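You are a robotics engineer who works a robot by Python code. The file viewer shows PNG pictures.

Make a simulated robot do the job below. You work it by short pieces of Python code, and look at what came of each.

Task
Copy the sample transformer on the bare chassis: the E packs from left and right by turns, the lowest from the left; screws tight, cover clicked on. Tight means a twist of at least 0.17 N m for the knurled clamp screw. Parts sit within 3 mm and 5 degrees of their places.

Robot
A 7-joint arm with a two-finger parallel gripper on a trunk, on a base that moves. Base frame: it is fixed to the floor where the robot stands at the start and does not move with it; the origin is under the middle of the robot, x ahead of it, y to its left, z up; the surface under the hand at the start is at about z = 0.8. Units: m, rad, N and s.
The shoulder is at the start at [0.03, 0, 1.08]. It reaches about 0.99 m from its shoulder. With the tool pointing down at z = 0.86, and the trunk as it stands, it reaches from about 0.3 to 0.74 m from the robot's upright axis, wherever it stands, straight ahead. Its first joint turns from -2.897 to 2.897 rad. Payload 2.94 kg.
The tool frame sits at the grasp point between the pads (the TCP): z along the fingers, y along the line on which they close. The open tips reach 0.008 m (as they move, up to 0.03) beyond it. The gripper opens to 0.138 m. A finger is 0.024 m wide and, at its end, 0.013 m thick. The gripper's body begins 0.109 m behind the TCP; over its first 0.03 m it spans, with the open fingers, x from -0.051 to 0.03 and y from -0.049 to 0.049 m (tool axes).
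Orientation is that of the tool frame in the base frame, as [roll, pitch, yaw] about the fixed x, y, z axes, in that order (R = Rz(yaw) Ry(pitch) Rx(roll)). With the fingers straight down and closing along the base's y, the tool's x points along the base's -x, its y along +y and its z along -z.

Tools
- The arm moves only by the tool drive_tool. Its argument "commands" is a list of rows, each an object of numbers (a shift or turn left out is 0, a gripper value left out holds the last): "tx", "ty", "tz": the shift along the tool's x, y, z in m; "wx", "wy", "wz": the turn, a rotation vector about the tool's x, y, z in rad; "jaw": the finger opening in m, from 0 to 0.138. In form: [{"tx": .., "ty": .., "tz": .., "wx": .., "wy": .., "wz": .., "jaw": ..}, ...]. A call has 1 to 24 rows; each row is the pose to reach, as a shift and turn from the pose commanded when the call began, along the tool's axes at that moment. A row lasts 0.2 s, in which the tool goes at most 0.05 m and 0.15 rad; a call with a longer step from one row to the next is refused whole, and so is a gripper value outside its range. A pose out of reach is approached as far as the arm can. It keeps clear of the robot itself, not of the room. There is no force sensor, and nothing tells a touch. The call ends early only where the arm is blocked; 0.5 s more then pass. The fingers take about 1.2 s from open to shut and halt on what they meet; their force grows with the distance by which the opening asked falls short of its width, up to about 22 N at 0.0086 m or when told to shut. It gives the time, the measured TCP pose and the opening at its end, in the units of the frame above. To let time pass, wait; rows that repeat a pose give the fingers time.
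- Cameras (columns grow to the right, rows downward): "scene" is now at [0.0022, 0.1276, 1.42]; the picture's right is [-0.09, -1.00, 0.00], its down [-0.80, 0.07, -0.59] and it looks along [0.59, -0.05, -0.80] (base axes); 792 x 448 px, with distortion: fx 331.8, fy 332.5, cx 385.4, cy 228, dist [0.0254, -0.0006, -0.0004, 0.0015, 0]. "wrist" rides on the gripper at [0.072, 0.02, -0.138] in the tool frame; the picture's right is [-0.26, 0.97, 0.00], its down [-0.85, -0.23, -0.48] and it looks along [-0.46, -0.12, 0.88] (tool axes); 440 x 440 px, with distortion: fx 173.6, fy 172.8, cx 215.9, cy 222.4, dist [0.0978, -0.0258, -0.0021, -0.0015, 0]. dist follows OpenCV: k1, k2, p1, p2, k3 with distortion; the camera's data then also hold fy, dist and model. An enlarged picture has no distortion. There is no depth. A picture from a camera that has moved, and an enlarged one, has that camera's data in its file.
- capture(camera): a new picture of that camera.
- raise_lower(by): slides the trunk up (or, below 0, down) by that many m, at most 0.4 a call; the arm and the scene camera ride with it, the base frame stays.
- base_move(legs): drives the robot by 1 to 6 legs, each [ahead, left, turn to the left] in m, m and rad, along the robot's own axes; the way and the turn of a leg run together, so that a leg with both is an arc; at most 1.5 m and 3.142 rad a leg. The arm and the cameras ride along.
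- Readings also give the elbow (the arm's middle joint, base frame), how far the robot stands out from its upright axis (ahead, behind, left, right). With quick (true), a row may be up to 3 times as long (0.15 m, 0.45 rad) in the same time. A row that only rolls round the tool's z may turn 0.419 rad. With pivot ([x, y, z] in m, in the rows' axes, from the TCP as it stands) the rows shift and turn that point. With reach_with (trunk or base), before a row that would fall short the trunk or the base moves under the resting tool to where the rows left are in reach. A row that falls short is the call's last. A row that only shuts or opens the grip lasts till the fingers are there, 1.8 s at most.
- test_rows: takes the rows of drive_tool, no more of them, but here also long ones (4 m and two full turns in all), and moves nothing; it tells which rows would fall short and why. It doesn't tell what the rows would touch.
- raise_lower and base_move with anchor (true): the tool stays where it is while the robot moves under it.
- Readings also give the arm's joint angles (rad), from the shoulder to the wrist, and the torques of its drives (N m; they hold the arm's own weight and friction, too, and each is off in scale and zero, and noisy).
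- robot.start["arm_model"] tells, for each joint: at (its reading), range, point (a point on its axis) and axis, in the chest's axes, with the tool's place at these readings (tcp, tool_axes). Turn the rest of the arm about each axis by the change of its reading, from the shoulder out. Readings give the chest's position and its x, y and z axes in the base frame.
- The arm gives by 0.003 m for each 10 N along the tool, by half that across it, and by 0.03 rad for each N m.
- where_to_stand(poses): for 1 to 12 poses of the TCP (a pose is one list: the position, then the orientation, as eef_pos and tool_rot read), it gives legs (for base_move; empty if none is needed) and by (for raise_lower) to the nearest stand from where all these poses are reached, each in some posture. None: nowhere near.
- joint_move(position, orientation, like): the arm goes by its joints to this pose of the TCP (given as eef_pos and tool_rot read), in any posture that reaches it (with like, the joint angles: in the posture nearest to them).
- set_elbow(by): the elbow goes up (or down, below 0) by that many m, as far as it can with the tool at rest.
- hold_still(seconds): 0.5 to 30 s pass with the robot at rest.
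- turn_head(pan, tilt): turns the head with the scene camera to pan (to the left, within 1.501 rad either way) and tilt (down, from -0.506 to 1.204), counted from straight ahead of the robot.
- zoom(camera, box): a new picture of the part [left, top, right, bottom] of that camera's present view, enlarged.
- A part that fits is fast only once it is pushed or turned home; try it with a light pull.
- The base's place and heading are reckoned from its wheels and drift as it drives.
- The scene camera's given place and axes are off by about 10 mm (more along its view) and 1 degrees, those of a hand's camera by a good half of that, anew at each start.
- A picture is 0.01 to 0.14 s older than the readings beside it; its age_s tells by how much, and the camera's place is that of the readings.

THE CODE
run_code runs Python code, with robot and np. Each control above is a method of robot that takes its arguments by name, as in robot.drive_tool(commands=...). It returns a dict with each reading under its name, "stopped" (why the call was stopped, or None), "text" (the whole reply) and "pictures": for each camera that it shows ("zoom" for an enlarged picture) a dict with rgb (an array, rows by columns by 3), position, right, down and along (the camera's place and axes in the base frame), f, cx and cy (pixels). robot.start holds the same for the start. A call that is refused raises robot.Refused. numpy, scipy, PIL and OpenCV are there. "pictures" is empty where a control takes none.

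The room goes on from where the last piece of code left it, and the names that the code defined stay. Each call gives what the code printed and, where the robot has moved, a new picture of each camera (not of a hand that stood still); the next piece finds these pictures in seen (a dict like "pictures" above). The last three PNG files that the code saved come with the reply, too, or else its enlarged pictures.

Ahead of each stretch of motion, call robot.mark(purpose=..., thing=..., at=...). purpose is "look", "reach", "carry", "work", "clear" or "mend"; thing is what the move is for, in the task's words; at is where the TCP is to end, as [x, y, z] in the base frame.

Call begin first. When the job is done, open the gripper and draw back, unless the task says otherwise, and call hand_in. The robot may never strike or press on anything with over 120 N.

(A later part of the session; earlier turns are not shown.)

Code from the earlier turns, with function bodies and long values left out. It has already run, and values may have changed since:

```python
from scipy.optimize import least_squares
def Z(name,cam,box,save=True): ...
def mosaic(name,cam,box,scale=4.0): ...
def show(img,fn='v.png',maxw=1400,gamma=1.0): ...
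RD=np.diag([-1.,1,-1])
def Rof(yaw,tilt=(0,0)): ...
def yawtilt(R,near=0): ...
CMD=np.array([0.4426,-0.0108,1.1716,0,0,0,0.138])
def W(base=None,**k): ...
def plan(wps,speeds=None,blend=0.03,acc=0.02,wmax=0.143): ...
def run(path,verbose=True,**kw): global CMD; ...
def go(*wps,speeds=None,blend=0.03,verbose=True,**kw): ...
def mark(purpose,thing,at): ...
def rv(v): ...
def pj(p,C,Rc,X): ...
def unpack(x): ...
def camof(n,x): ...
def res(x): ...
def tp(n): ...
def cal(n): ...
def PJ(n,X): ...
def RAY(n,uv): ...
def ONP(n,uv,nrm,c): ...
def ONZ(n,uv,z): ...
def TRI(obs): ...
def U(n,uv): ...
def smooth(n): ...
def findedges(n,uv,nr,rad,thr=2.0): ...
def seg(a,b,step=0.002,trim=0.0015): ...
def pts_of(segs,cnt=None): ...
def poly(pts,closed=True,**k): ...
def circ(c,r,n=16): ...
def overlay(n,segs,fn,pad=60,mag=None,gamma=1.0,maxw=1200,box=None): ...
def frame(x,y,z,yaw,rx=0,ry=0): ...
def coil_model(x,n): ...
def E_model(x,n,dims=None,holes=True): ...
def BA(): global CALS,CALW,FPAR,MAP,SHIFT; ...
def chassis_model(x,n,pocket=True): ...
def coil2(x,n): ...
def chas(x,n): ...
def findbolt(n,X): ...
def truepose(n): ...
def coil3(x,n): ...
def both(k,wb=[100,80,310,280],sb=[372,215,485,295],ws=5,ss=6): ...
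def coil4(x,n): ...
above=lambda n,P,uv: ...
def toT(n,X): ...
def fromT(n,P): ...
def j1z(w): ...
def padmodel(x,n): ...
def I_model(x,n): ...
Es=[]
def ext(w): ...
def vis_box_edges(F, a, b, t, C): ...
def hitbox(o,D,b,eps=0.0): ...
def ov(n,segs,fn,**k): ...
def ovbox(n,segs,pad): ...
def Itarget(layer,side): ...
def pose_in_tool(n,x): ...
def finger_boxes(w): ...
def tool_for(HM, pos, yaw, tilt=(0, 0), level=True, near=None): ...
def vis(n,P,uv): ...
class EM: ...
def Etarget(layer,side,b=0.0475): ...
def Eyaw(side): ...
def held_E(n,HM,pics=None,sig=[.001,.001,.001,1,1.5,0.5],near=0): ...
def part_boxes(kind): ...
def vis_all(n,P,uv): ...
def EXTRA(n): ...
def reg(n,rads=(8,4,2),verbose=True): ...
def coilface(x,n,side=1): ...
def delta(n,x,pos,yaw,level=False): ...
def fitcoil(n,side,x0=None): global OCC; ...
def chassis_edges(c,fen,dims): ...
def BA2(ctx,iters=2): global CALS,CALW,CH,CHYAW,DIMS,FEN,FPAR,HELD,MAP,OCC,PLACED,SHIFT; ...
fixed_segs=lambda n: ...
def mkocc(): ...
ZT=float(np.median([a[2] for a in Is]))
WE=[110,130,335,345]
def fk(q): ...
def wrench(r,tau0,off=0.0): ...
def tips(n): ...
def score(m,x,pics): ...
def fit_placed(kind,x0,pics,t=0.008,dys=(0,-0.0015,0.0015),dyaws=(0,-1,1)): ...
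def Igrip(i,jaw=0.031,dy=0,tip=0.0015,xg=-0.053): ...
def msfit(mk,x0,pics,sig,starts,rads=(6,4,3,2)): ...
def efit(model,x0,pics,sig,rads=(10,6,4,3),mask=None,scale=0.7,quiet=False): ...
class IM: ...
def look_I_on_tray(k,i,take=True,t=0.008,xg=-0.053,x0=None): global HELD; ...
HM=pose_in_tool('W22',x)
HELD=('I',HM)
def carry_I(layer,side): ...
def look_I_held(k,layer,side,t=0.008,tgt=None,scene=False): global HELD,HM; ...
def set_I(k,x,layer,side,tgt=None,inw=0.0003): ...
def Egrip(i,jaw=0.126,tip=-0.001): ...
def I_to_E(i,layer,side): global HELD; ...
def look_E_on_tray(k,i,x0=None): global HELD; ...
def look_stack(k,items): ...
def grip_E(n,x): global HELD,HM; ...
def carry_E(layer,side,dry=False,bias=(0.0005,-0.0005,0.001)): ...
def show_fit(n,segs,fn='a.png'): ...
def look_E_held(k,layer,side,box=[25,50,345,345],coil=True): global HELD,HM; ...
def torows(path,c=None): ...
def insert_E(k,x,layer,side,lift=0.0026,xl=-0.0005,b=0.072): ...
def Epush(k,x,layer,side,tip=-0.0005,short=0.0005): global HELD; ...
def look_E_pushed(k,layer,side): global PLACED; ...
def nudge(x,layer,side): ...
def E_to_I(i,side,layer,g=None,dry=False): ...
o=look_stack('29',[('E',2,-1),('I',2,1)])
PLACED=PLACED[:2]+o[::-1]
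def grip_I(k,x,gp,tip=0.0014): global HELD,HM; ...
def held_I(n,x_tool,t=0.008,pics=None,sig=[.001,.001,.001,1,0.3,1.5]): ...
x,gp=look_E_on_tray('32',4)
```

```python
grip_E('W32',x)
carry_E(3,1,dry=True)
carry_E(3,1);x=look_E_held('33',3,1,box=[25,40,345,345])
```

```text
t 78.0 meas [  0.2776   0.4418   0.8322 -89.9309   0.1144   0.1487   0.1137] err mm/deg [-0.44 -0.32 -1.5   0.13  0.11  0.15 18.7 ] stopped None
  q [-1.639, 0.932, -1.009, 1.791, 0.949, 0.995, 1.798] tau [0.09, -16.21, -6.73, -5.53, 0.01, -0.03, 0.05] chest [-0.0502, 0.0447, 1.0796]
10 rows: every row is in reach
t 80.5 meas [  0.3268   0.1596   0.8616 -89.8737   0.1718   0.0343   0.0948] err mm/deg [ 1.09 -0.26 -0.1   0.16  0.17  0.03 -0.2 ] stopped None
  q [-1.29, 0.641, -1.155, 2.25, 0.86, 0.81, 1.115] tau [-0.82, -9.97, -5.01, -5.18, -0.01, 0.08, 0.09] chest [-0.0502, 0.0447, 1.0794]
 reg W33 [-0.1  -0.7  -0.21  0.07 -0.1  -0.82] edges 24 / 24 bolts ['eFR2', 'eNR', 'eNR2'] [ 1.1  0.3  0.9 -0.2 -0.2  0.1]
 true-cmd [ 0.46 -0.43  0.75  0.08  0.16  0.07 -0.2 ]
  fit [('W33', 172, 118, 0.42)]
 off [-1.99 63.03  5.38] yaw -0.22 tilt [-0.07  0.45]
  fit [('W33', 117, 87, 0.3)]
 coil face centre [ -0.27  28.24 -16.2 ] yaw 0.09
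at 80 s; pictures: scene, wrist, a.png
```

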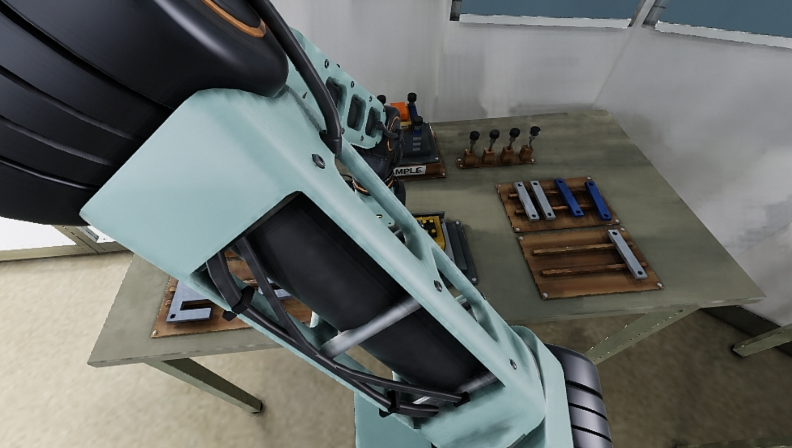

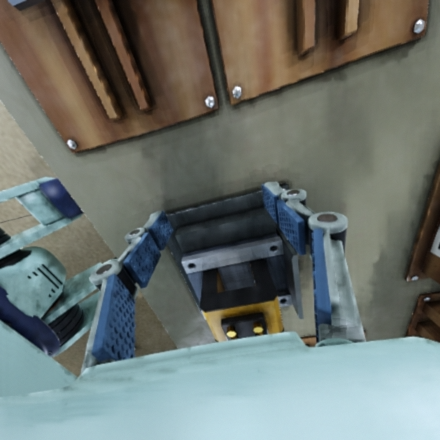

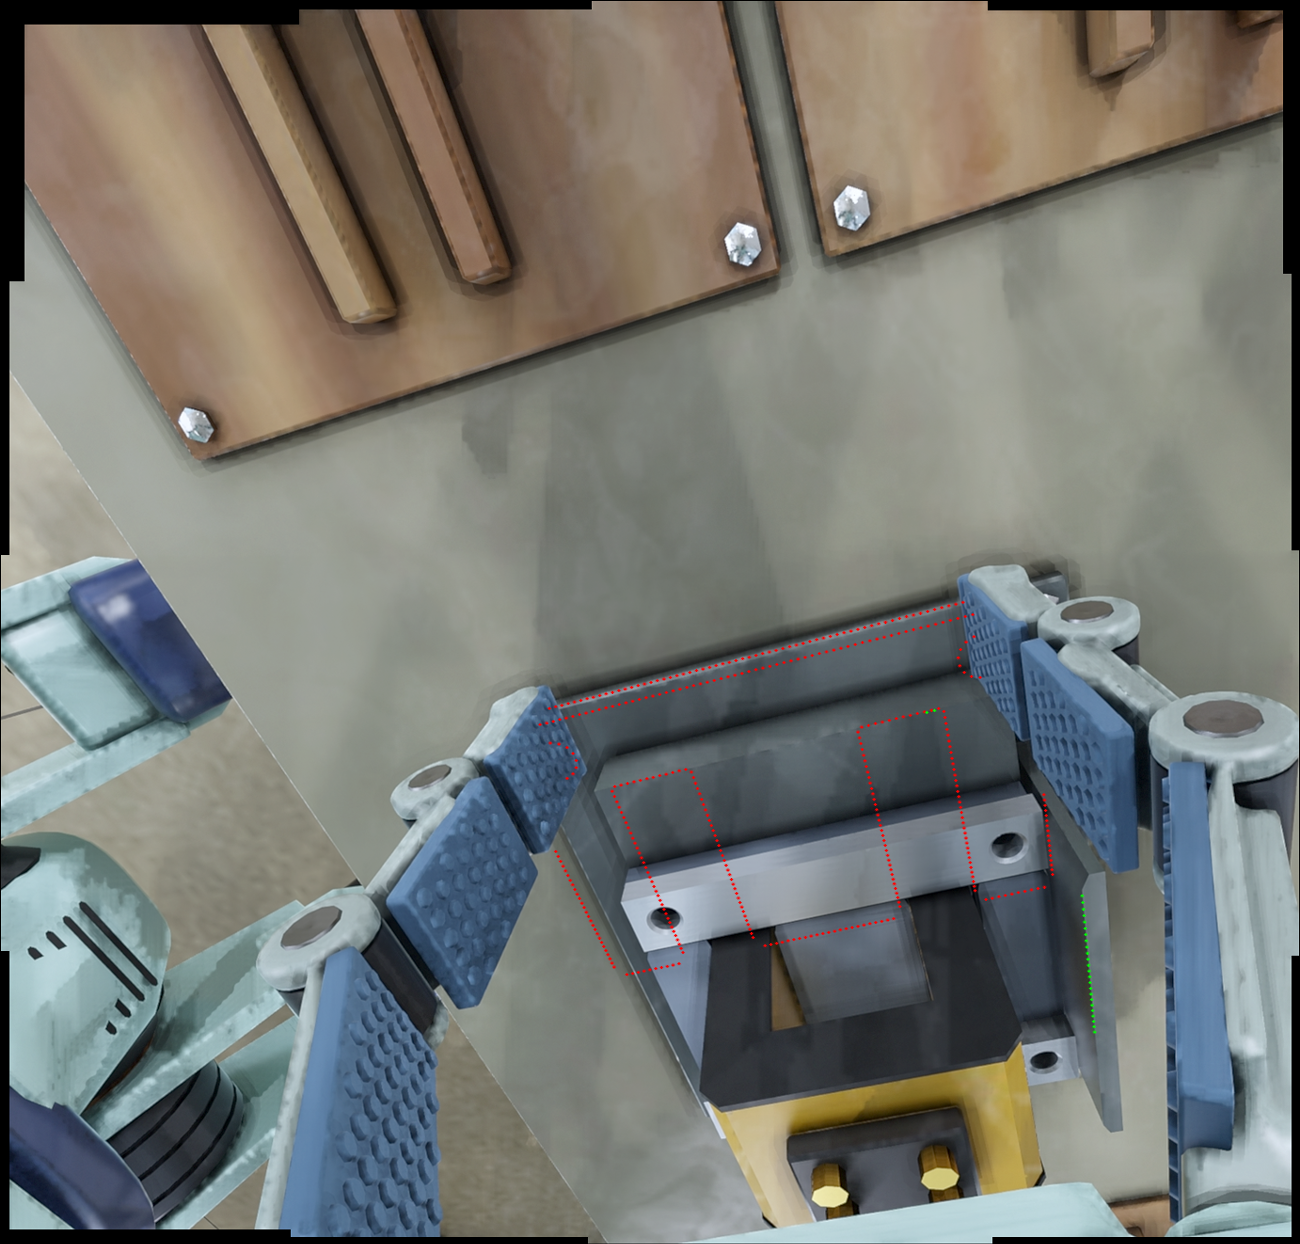

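```python
HELD=None
Z('f1','scene',[140,200,350,350]);Z('f2','wrist',[0,0,200,200])
p=seen['wrist'];print(p['rgb'].shape)
```

```text
(440, 440, 3)
at 80 s; pictures: 610_zoom.png, 611_zoom.png
```

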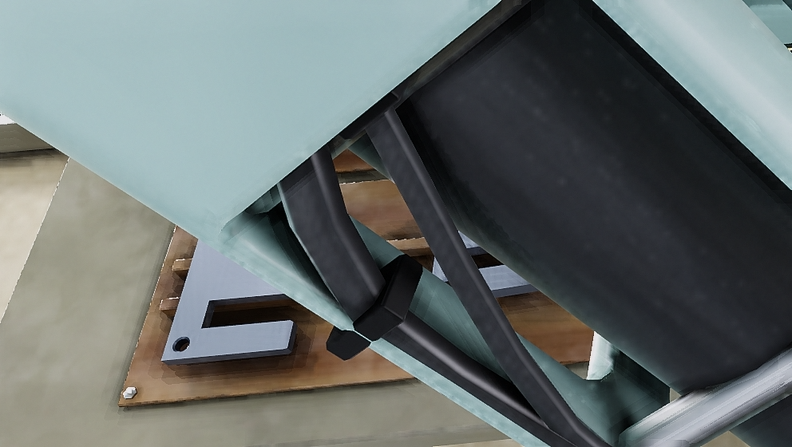

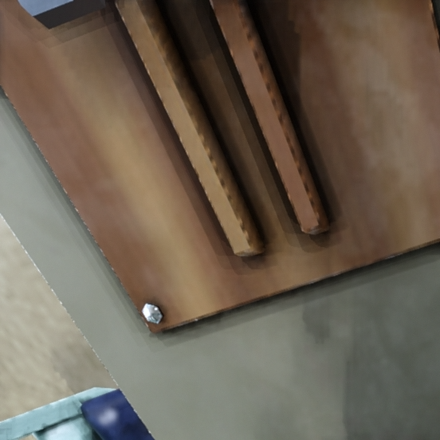

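```python
for uv in[(47,17),(17,0),(100,0)]: print(ONZ('f2',uv,ZT))
for uv in[(47,26)]: print(ONZ('f2',uv,ZT-0.008))
for uv in[(493,289),(527,284),(477,268),(478,247),(436,262)]: print(ONZ('f1',uv,ZT))
hv=W(x=0.285,y=0.41,z=0.885,yaw=-90,jaw=0.132)
mark('mend','E pack 3',hv)
go(W(hv,x=0.31,y=0.22,z=0.895,jaw=0.11),hv,speeds=[0.035,0.045],blend=0.04)
mosaic('W34','wrist',[60,60,380,320],4);reg('W34');show('W34','a.png')
mosaic('S34','scene',[140,190,350,345],4);show('S34','b.png')
```

```text
[0.2436 0.3207 0.8251]
[0.2378 0.3258 0.8251]
[0.2608 0.3195 0.8251]
[0.2374 0.3234 0.8171]
[0.2486 0.3555 0.8251]
[0.2499 0.334  0.8251]
[0.2647 0.3673 0.8251]
[0.28   0.3682 0.8251]
[0.2718 0.3945 0.8251]
t 83.2 meas [  0.2854   0.4115   0.8849 -90.1604  -0.1715   0.149    0.1316] err mm/deg [ 0.4   1.5  -0.1  -0.16 -0.17  0.15 -0.4 ] stopped None
  q [-1.674, 0.829, -1.11, 1.841, 0.86, 1.054, 1.784] tau [-0.57, -14.47, -6.43, -5.86, 0.04, 0.08, 0.07] chest [-0.0502, 0.0447, 1.0797]
 reg W34 [-0.2  -0.4   0.85 -0.51 -0.1  -0.27] edges 0 / 0 bolts ['eFR2', 'eNR', 'eNR2'] [ 0.2  0.4  0.2  0.2 -0.9  0. ]
at 83 s; pictures: scene, wrist, a.png, b.png
```

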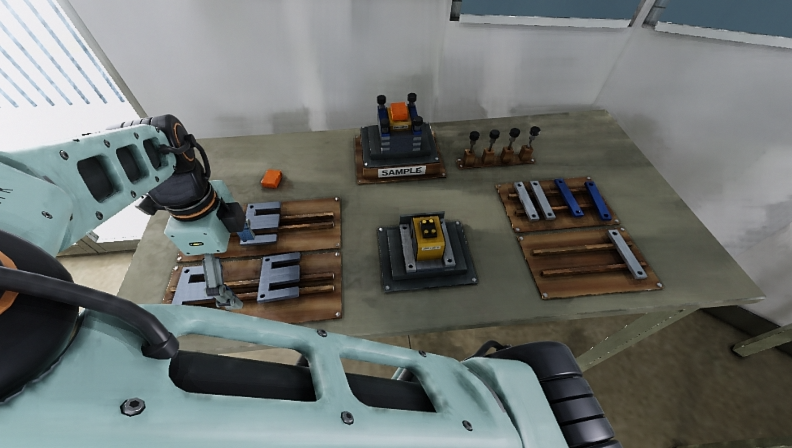

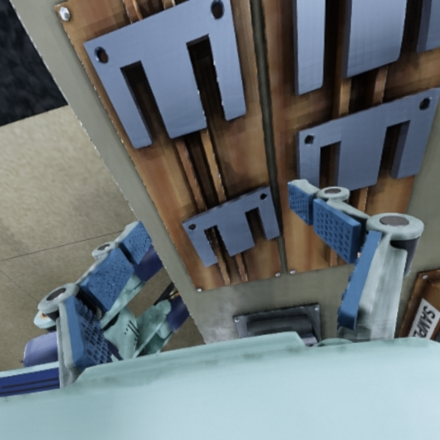

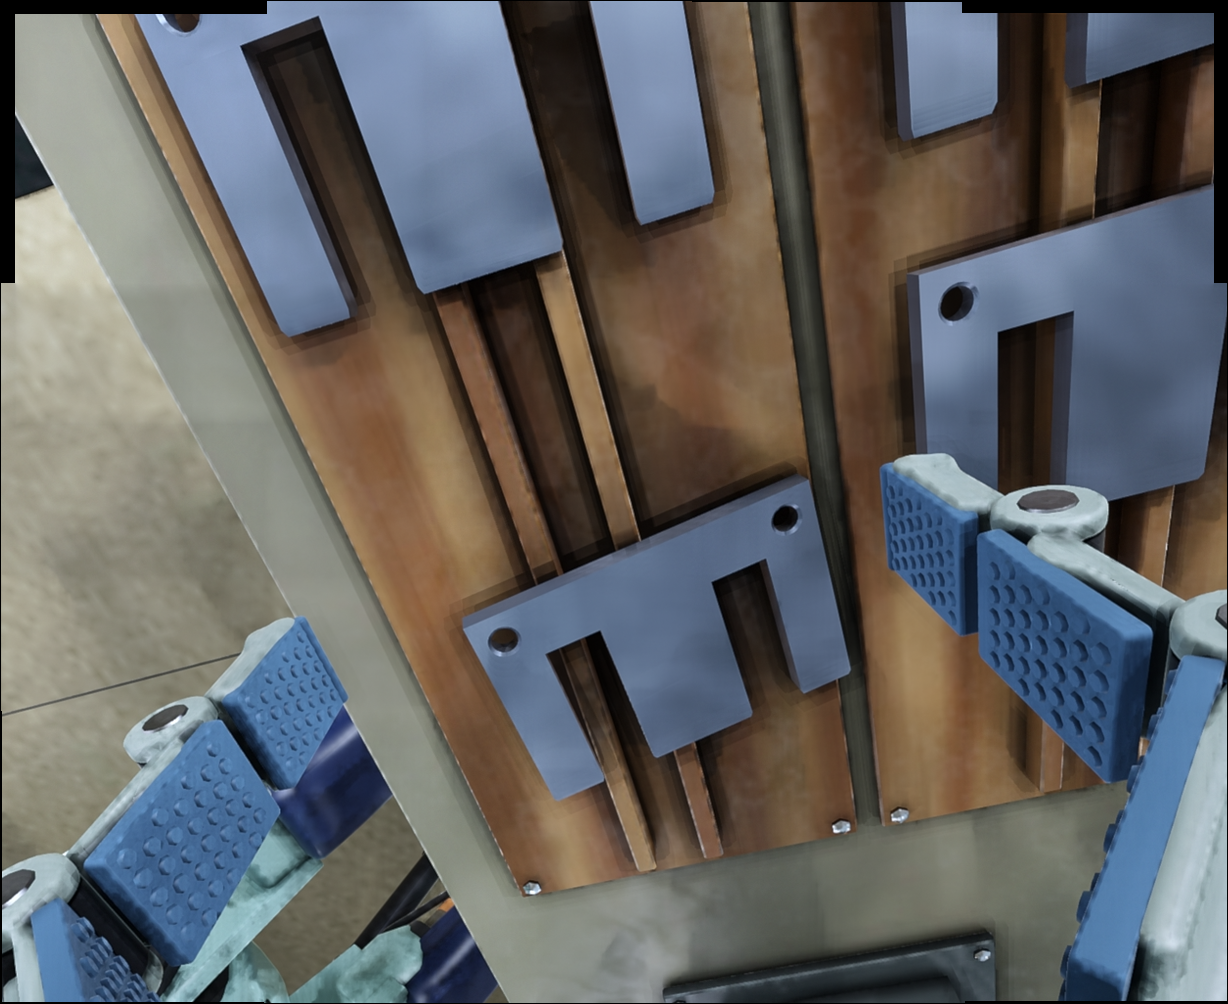

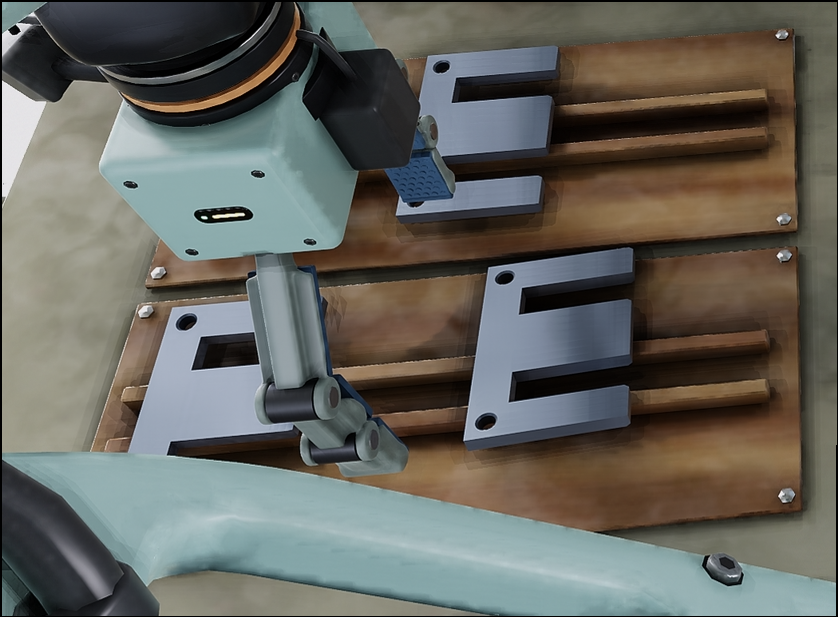

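```python
A,B_=ONZ('W34',(786,517),ZT),ONZ('W34',(503,639),ZT);ya=np.degrees(np.arctan2(*(A-B_)[[1,0]]));c=frame(*((A+B_)/2),ya)(0,0.0095,0)
m=EM();xe=efit(m,[*c,ya,0,0],['W34','S34'],[.002,.002,.001,1,0.5,0.5],rads=(6,4,2),mask=vis);print(xe);Es[4]=xe.copy();Es[4][4:]=0
DE=0.015
def Egrip(i,jaw=0.128,tip=-0.0045):
    xe=Es[i];F=frame(*xe[:4]);p=F(0,-DE,0);return W(p=[p[0],p[1],ZT-0.008+tip+ext(0.1145)],yaw=-90+xe[3],tx=0,ty=0,jaw=jaw)
g=Egrip(4,jaw=0.126)-np.array([0,0.0007,0,0,0,0,0])
print(g,'far finger outer x',frame(*xe[:4])(0.063+0.015,-DE,0))
mark('reach','E pack 3',g)
go(W(g,dz=0.025),g,speeds=[0.03,0.015],blend=0.012)
x,gp=look_E_on_tray('35',4)
```

```text
fit [('W34', 356, 203, 0.87), ('S34', 203, 103, 0.98)]
[0.2913 0.396  0.8261 9.6754 0.8355 1.4074]
[  0.2938   0.3805   0.8305 -80.3246   0.       0.       0.126 ] far finger outer x [0.3707 0.3943 0.8261]
t 84.7 meas [  0.295    0.3809   0.8306 -80.6494  -0.354    0.0342   0.1255] err mm/deg [ 1.21  0.42  0.1  -0.32 -0.35  0.03 -0.5 ] stopped None
  q [-1.574, 0.86, -1.0, 1.927, 0.932, 0.915, 1.496] tau [-0.25, -14.92, -5.74, -4.78, 0.18, -0.03, 0.0] chest [-0.0503, 0.0446, 1.0794]
 reg W35 [0. 0. 0. 0. 0. 0.] edges 0 / 0 bolts [] []
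 true-cmd [ 0.64  0.71  0.2  -0.29 -0.3   0.06 -0.5 ]
  fit [('W35', 301, 189, 0.62)]
 back in tool mm [16.3  -0.82 12.48] tips above underside -5.44 yaw -0.18 vs map [-0.32  1.11  0.09]
at 85 s; pictures: scene, wrist, a.png
```

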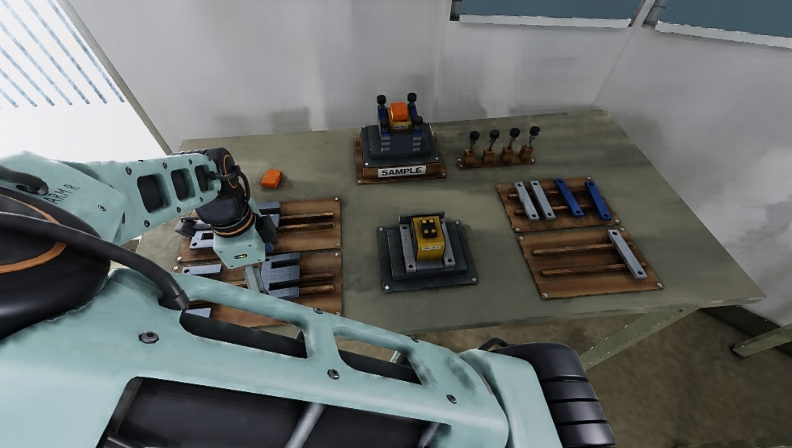

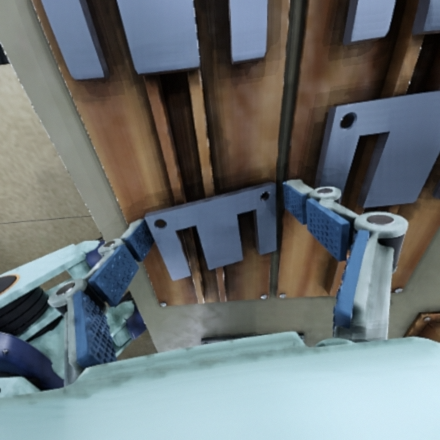

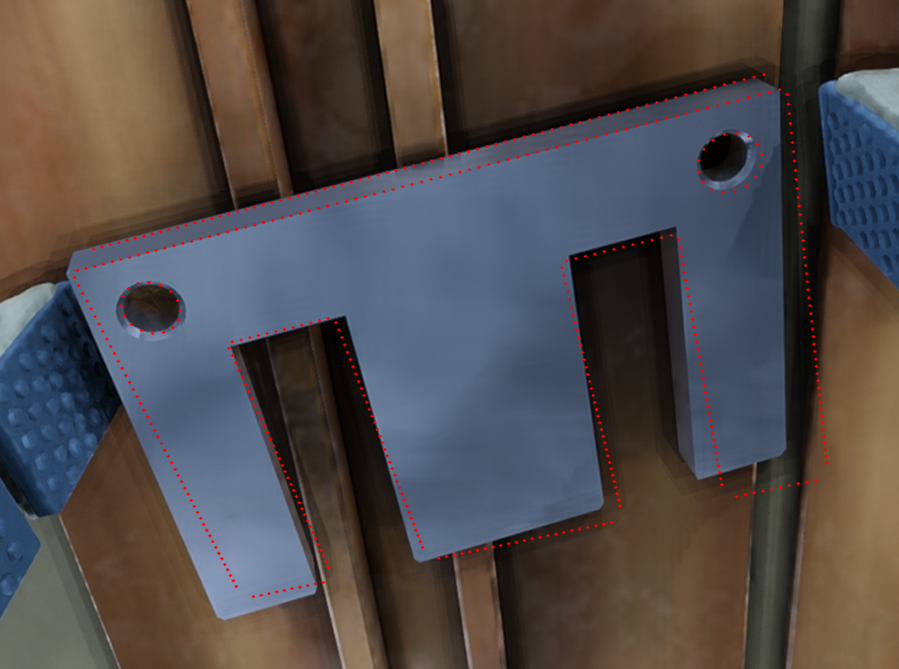

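```python
def pnp_E(n,pairs,x0):
    def rs(x): F=frame(*x);return np.concatenate([PJ(n,F(*P))[0]-uv for P,uv in pairs])
    so=least_squares(rs,x0,x_scale=[.001,.001,.001,1,1,1]);print('pnp',so.x,np.abs(so.fun).max());return so.x
segs=EM()(x,'W35');l,t,r_,b_=ovbox('W35',segs,60);mg=min(3,900/max(r_-l,b_-t))
def uu(p): return np.array(p)/mg+[l,t]
x35=pnp_E('W35',[((0.0475,-0.0095,0),uu((726,159))),((-0.0475,-0.0095,0),uu((151,311))),((0.019,-0.019,0),uu((570,255))),((0.038,-0.019,0),uu((677,228))),((-0.019,-0.019,0),uu((345,316))),((-0.038,-0.019,0),uu((231,346))),((0.057,-0.075,0),uu((786,454))),((-0.057,-0.075,0),uu((220,620)))],x)
m=EM();x35=efit(m,x35,['W35'],[.002,.002,.002,1,2,2],rads=(5,3,2),mask=vis);print(x35)
m2=EM();x34=efit(m2,x35,['W34','S34'],[.002,.002,.002,1,2,2],rads=(6,4,2),mask=vis);print(x34)
F=frame(*x35)
for nme,P in [('far back top',(0.057,0,0)),('far back bot',(0.057,0,-0.008)),('far tip bot',(0.057,-0.075,-0.008)),('near back top',(-0.057,0,0)),('near back bot',(-0.057,0,-0.008)),('near tip bot',(-0.057,-0.075,-0.008))]: print(nme,F(*P),np.round(toT('W35',F(*P))*1e3,1))
ov('W35',m(x35,'W35'),'a.png',maxw=900);ov('S34',m2(x34,'S34'),'b.png',maxw=700);
```

```text
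pnp [ 0.2947  0.3971  0.8251  4.6169  0.2565 11.5865] 1.1752568638802359
  fit [('W35', 473, 461, 0.15)]
[ 0.2946  0.3972  0.8252  4.5837  0.0495 11.7922]
  fit [('W34', 478, 443, 0.36), ('S34', 401, 357, 0.13)]
[ 0.2949  0.3962  0.8254  4.5375 -0.1315 11.9249]
far back top [0.3502 0.4018 0.8136] [11.3 58.5 17. ]
far back bot [0.3486 0.4018 0.8057] [11.6 56.9 24.8]
far tip bot [0.3545 0.327  0.8044] [-63.1  50.5  26.5]
near back top [0.239  0.3927 0.8368] [ 20.3 -52.8  -6.1]
near back bot [0.2374 0.3927 0.8289] [ 20.6 -54.4   1.8]
near tip bot [0.2432 0.3179 0.8277] [-54.1 -60.8   3.4]
at 85 s; pictures: a.png, b.png
```

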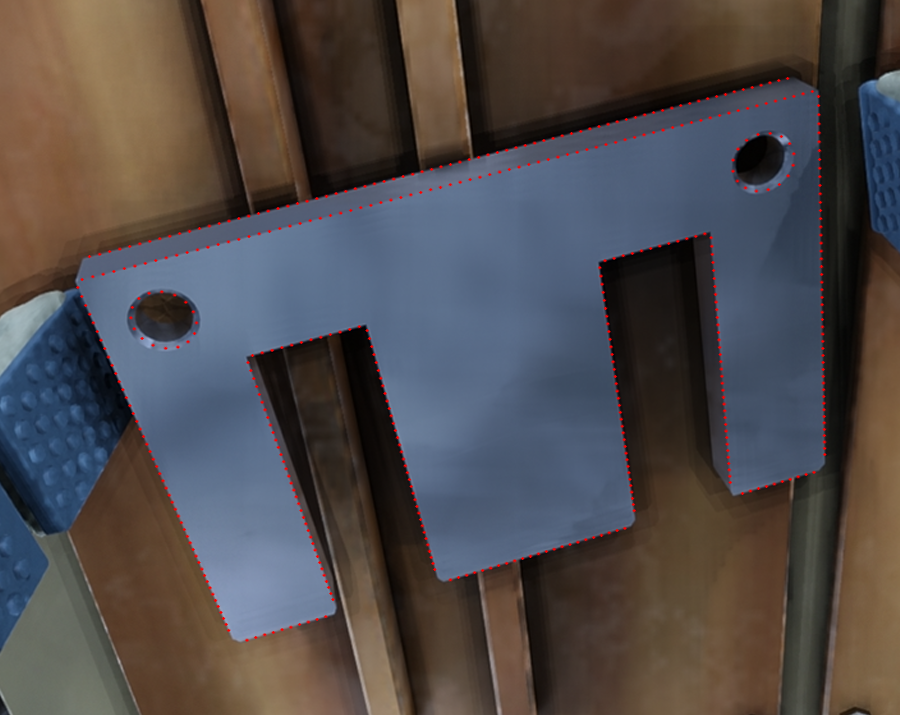

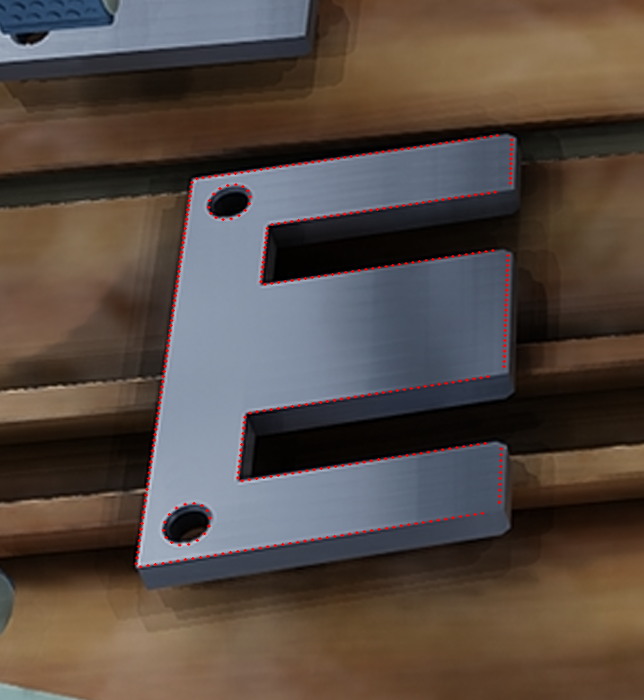

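```python
HMd=np.eye(4);HMd[:3,:3]=np.array([[0,1,0],[1,0,0],[0,0,-1.]]);HMd[:3,3]=[0.0155,0,ext(0.1145)+0.0013-0.008]
t=tool_for(HMd,x35[:3],x35[3],tilt=x35[4:6],level=True);d=t-truepose('W35');d[6]=0;print(t,d)
Rt=Rof(t[3],t[4:6])
for w_ in(0.126,0.114):
    for P in[(0,w_/2,ext(w_)),(0,w_/2+0.008,ext(w_)),(-0.011,w_/2+0.008,ext(w_))]: print(w_,t[:3]+Rt@P)
mark('mend','E pack 3',t)
go(W(CMD+d,jaw=0.124),speeds=0.01)
mosaic('W36','wrist',[125,160,320,300],4.5);reg('W36')
m=EM();x=efit(m,x35,['W36'],[.002,.002,.002,1,1,1],rads=(8,5,3,2),mask=vis);print(x);print(pose_in_tool('W36',x));ov('W36',m(x,'W36'),'a.png',maxw=900);
```

```text
[  0.2981   0.3818   0.8359 -85.4163   0.0495  11.7922   0.126 ] [ 0.0037  0.0006  0.0052 -4.7998  0.3493 11.7289  0.    ]
0.126 [0.3568 0.3868 0.8098]
0.126 [0.3646 0.3875 0.8081]
0.126 [0.3655 0.3765 0.808 ]
0.114 [0.3501 0.3863 0.8066]
0.114 [0.3579 0.387  0.8049]
0.114 [0.3587 0.376  0.8048]
t 86.1 meas [  0.2981   0.3801   0.8346 -85.2239   0.2315  11.7807   0.124 ] err mm/deg [ 0.61 -0.96 -1.09 -0.1  -0.12  0.05  0.  ] stopped None
  q [-1.401, 0.902, -0.941, 1.775, 0.913, 1.157, 1.553] tau [-0.73, -17.35, -5.88, -4.88, 0.2, 0.31, 0.0] chest [-0.0502, 0.0446, 1.0794]
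 reg W36 [0. 0. 0. 0. 0. 0.] edges 0 / 0 bolts [] []
  fit [('W36', 473, 460, 0.11)]
[ 0.2943  0.3964  0.8256  4.6295 -0.0004 11.8227]
[[-0.0017  1.      0.004   0.0156]
 [ 1.      0.0017  0.0011  0.0003]
 [ 0.0011  0.0041 -1.      0.0108]
 [ 0.      0.      0.      1.    ]]
at 86 s; pictures: scene, wrist, a.png
```

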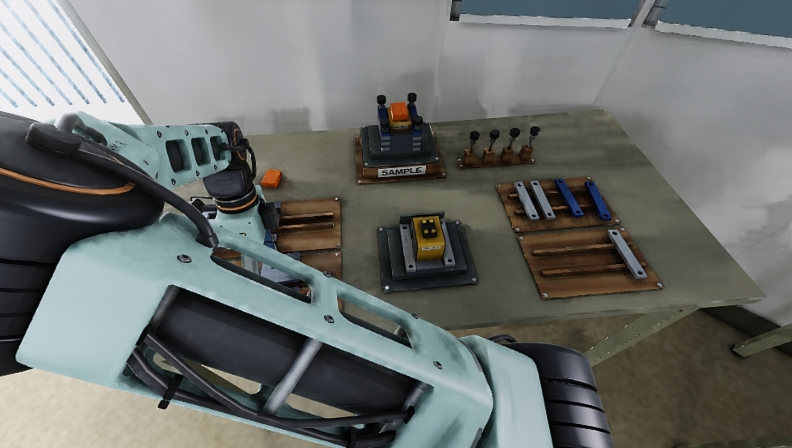

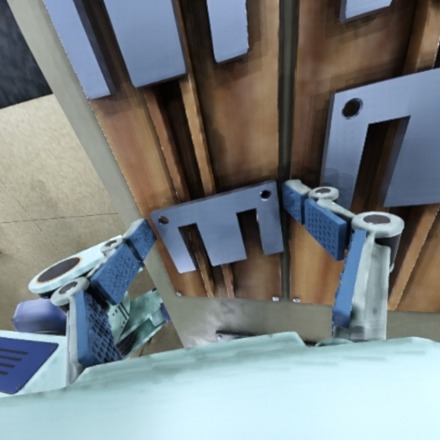

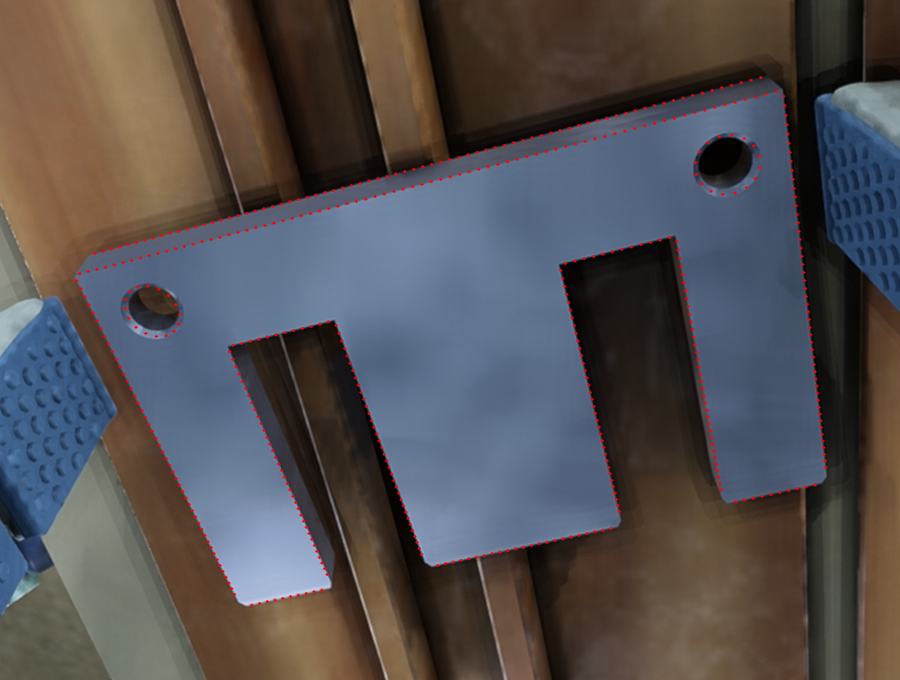

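```python
def plan_acc(a):
    global ACC
    ACC=a
_plan=plan
ACC=0.012
def plan(wps,speeds=None,blend=0.03): return _plan(wps,speeds,blend,acc=ACC)
grip_E('W36',x)
mark('carry','E pack 3',tool_for(HM,Etarget(3,1,0.077),Eyaw(1),level=False))
go(W(dz=0.012),W(dz=0.03,dy=-0.012,dx=0.004,tx=0,ty=0,yaw=-90),speeds=0.012,blend=0.008)
mosaic('W37','wrist',[125,160,320,300],4.5);reg('W37')
x,m=held_E('W37',HM);print(x);print(pose_in_tool('W37',x));ov('W37',m(x,'W37'),'a.png',maxw=900);
```

```text
t 86.9 meas [  0.2984   0.3802   0.8347 -85.3924   0.3418  11.5561   0.1139] err mm/deg [ 0.91 -0.86 -0.99 -0.27 -0.01 -0.17 18.9 ] stopped None
  q [-1.401, 0.902, -0.941, 1.778, 0.915, 1.155, 1.552] tau [-0.69, -16.7, -5.59, -5.0, 0.07, 0.65, 0.06] chest [-0.0502, 0.0446, 1.0794]
t 88.4 meas [  0.3014   0.37     0.8645 -89.9883   0.      -0.034    0.1139] err mm/deg [-0.09  0.94 -1.19  0.01  0.   -0.03 18.9 ] stopped None
  q [-1.606, 0.82, -1.094, 1.929, 0.895, 0.984, 1.649] tau [-0.53, -15.78, -7.48, -6.34, 0.09, -0.01, 0.01] chest [-0.05, 0.0448, 1.0789]
 reg W37 [ 0.62 -0.05  0.44 -0.17  0.06  0.37] edges 0 / 0 bolts ['eFR2', 'eNR', 'eNR2'] [ 0.3 -0.2  0.3 -0.1 -0.2  0.5]
  fit [('W37', 449, 424, 0.12)]
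[ 0.3025  0.386   0.8547  0.0175 -0.383   0.184 ]
[[-0.0002  1.      0.0063  0.0155]
 [ 1.      0.0002  0.0031 -0.0001]
 [ 0.0031  0.0063 -1.      0.011 ]
 [ 0.      0.      0.      1.    ]]
at 88 s; pictures: scene, wrist, a.png
```

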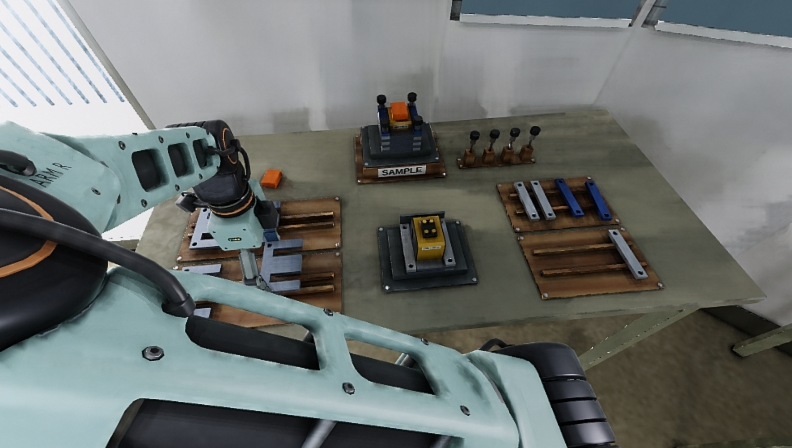

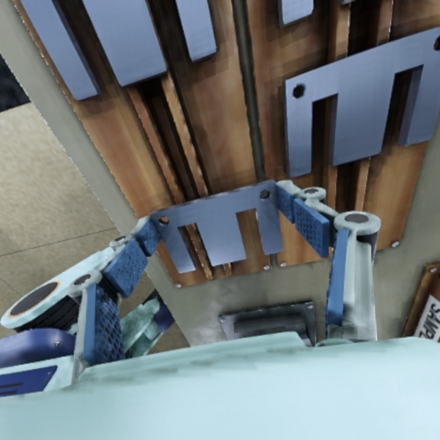

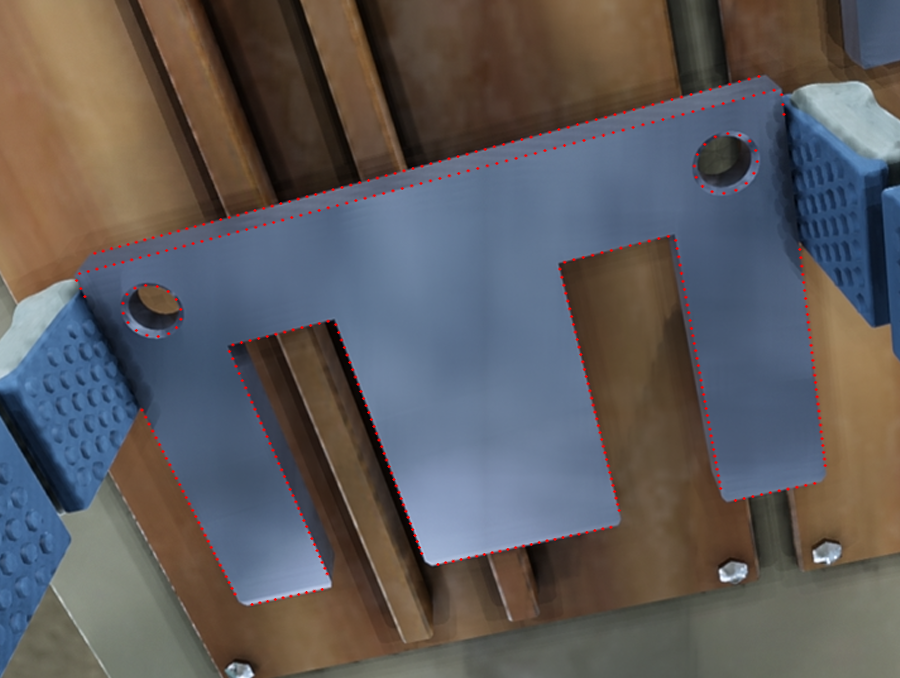

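```python
HM=pose_in_tool('W37',x);HELD=('E',HM)
hv=W(tool_for(HM,Etarget(3,1,0.110)+[-0.002,0,0.005]-np.array((0.0005,-0.0005,0.0008)),Eyaw(1),level=False,near=-90))
go(W(hv,dy=0.06,dz=0.008),W(hv,dy=0.024,dz=0.001),hv,speeds=[0.03,0.02,0.014],blend=[0.03,0.01])
x=look_E_held('38',3,1,box=[25,40,345,345])
```

```text
t 90.8 meas [  0.3271   0.1508   0.8649 -89.9884   0.1146  -0.0339   0.1139] err mm/deg [ 1.33 -1.8   0.61  0.04  0.11 -0.03 18.9 ] stopped None
  q [-1.283, 0.635, -1.166, 2.255, 0.855, 0.81, 1.1] tau [-1.06, -11.04, -5.34, -6.03, 0.03, 0.09, 0.11] chest [-0.0493, 0.0434, 1.0787]
 reg W38 [-0.05  0.02  0.01 -0.14  0.11  0.24] edges 61 / 93 bolts ['eFR2', 'eNR', 'eNR2'] [-0.1  0.5 -0.1 -0.1 -0.  -0. ]
 true-cmd [ 1.16 -0.13  0.72  0.05  0.08 -0.01 18.9 ]
  fit [('W38', 450, 424, 0.14)]
 off [-1.32 62.85  4.86] yaw 0.05 tilt [-0.34  0.17]
  fit [('W38', 114, 103, 0.23)]
 coil face centre [ -0.11  27.7  -16.2 ] yaw -0.09
at 91 s; pictures: scene, wrist, a.png
```

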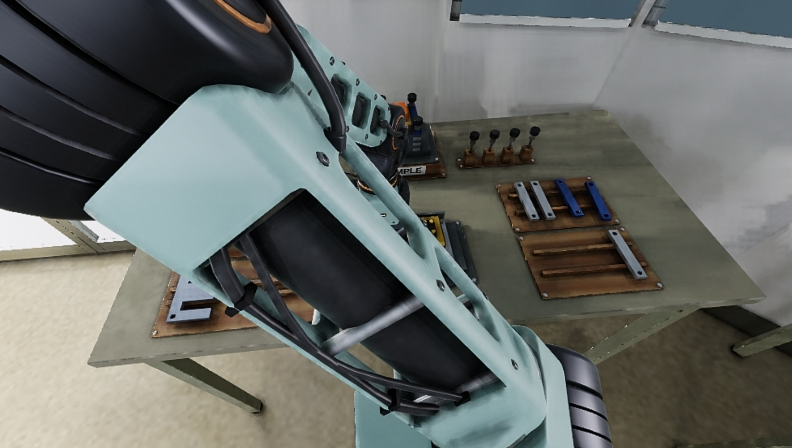

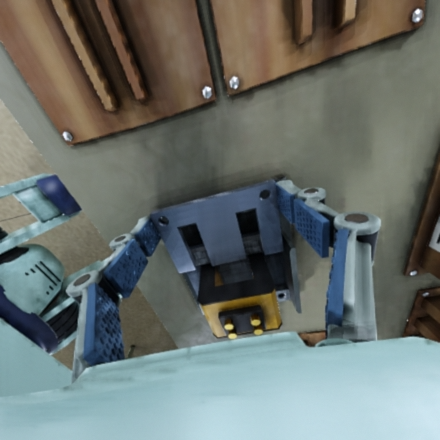

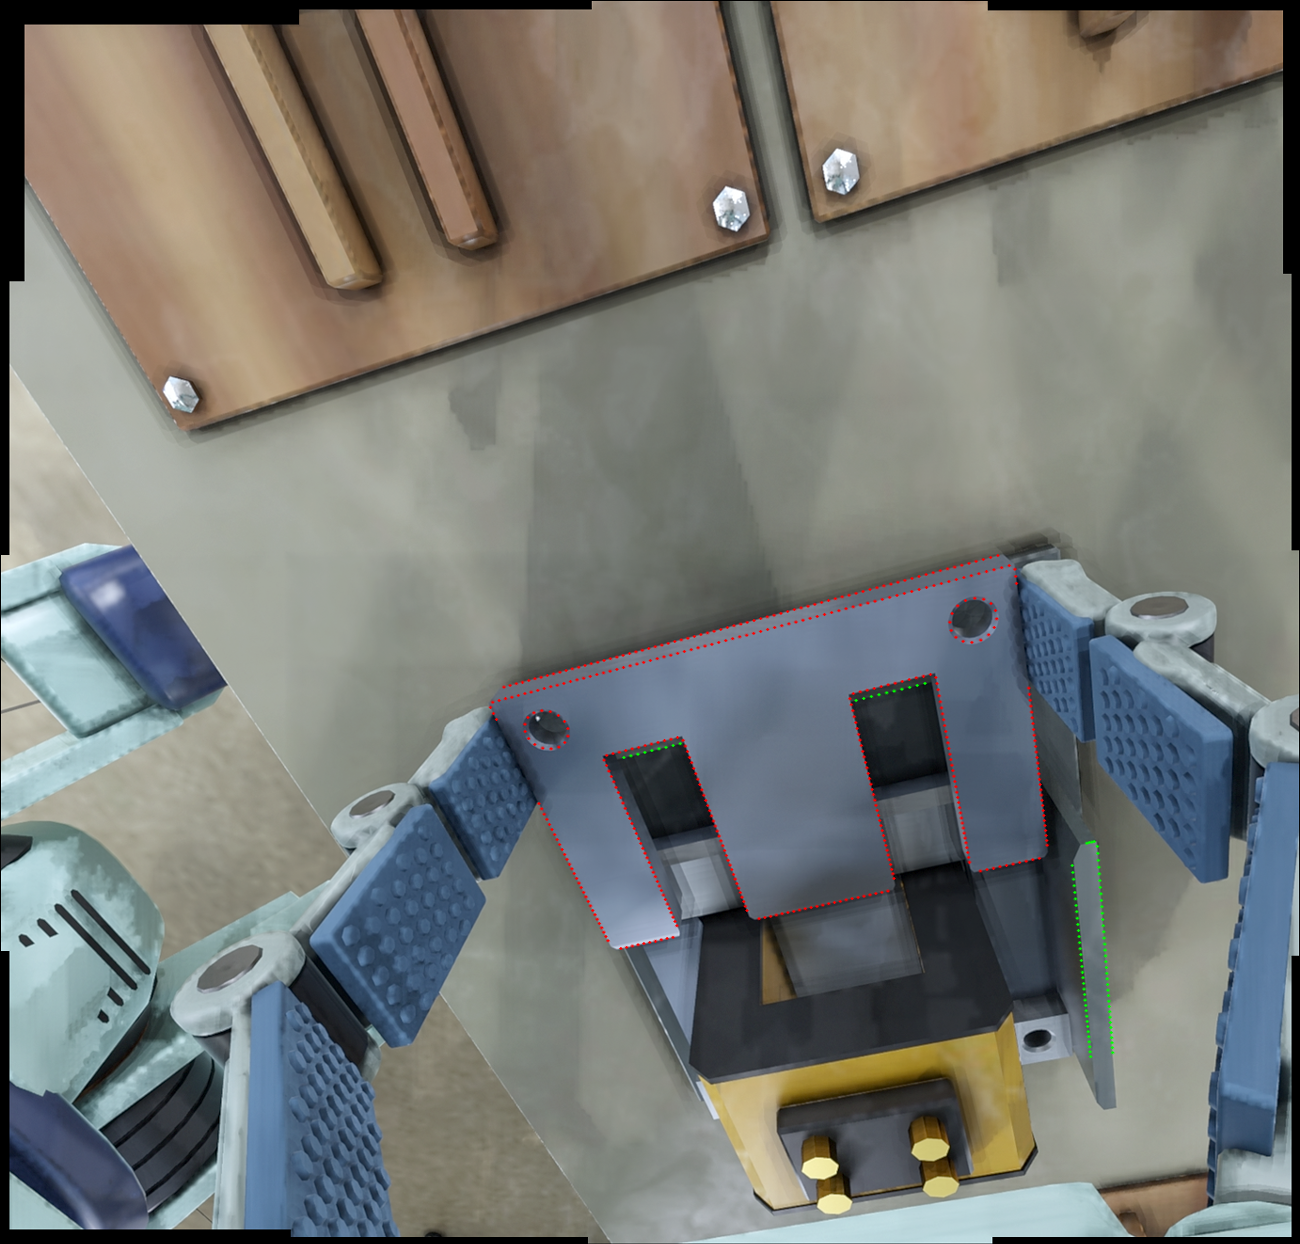

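```python
insert_E('38',x,3,1,xl=-0.0002,b=0.0768)
x=look_E_held('39',3,1,box=WE)
```

```text
t 92.3 meas [  0.3288   0.1181   0.8598 -89.9883   0.      -0.0913   0.1139] err mm/deg [ 1.62 -0.96  0.55  0.09  0.   -0.09 18.9 ] stopped None
  q [-1.187, 0.621, -1.15, 2.281, 0.859, 0.78, 1.0] tau [-1.02, -10.54, -5.2, -5.57, 0.03, -0.08, 0.1] chest [-0.0494, 0.0435, 1.0787]
 reg W39 [-0.5  -0.36 -0.45 -0.02  0.22  0.3 ] edges 105 / 145 bolts ['cFL', 'cNL'] [-1.4  0.5 -0.1 -0.8]
 true-cmd [ 1.22 -0.58  1.01  0.08  0.03 -0.09 18.9 ]
  fit [('W39', 350, 322, 0.22)]
 off [ 0.24 28.94  0.3 ] yaw -0.03 tilt [-0.28  0.2 ]
  fit [('W39', 109, 104, 0.29)]
 coil face centre [ -0.36  27.67 -16.2 ] yaw 0.24
at 92 s; pictures: scene, wrist, a.png
```

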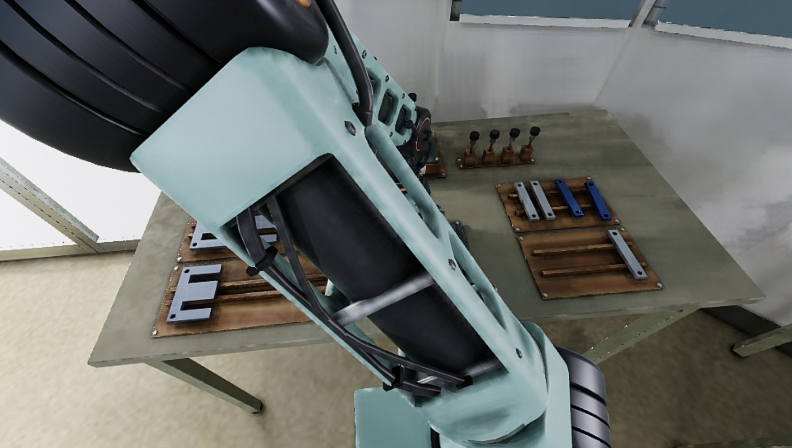

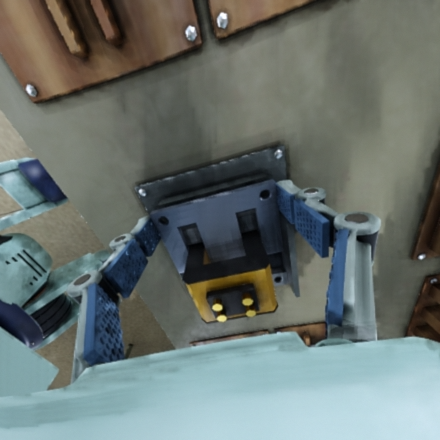

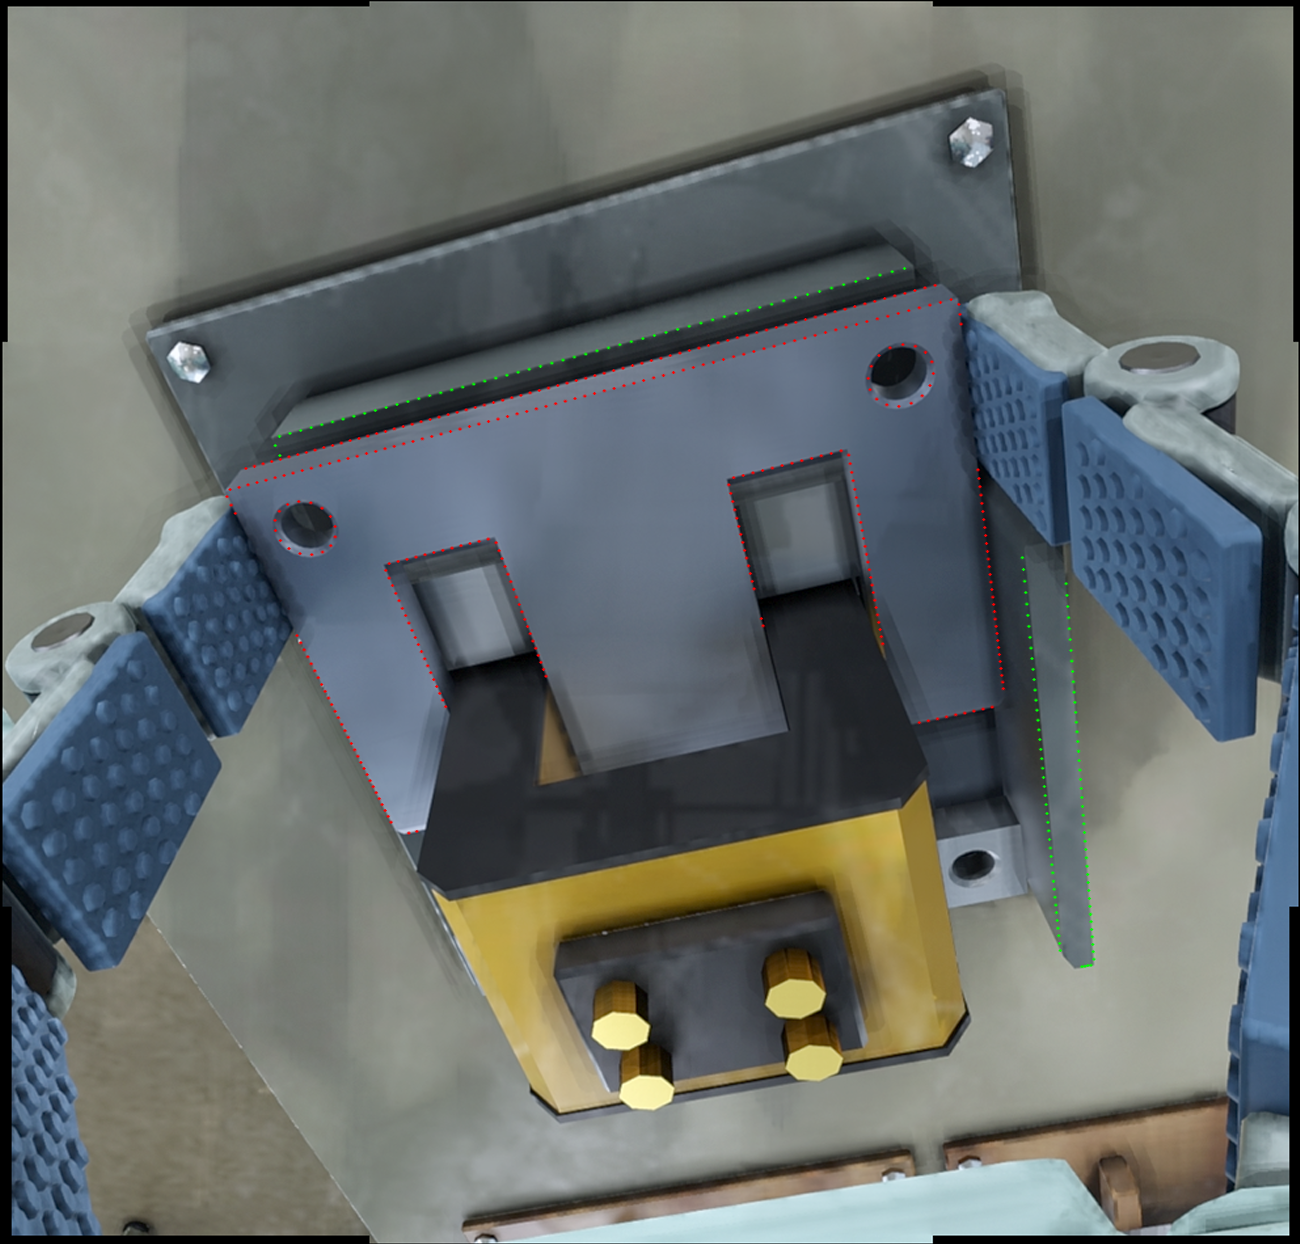

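```python
Epush('39',x,3,1,tip=-0.005,short=0.0003)
x=look_E_pushed('40',3,1)
```

```text
t 96.7 meas [  0.3283   0.1182   0.8637 -89.9883   0.      -0.0913   0.064 ] err mm/deg [ 0.91  0.18 -0.2   0.13  0.   -0.09  0.  ] stopped None
  q [-1.203, 0.616, -1.171, 2.279, 0.846, 0.792, 1.011] tau [0.08, -9.44, -4.52, -4.53, -0.09, -0.05, 0.07] chest [-0.0496, 0.0435, 1.0784]
 reg W40 [-0.25 -0.13  0.18  0.05 -0.   -0.31] edges 56 / 56 bolts ['cFL', 'cNL'] [-0.1 -0.1 -0.4 -1.4]
 true-cmd [ 0.7   0.44  0.54  0.11  0.04 -0.08  0.  ]
  score 106 of 125
 off [-0.04  1.57  0.  ] yaw 0.07 back in tool [-0.0118  0.0001  0.0154]
 tips [array([31.9, 50.3, 11. ]), array([-32.1,  50.3,  10.9])]
at 97 s; pictures: scene, wrist, a.png
```

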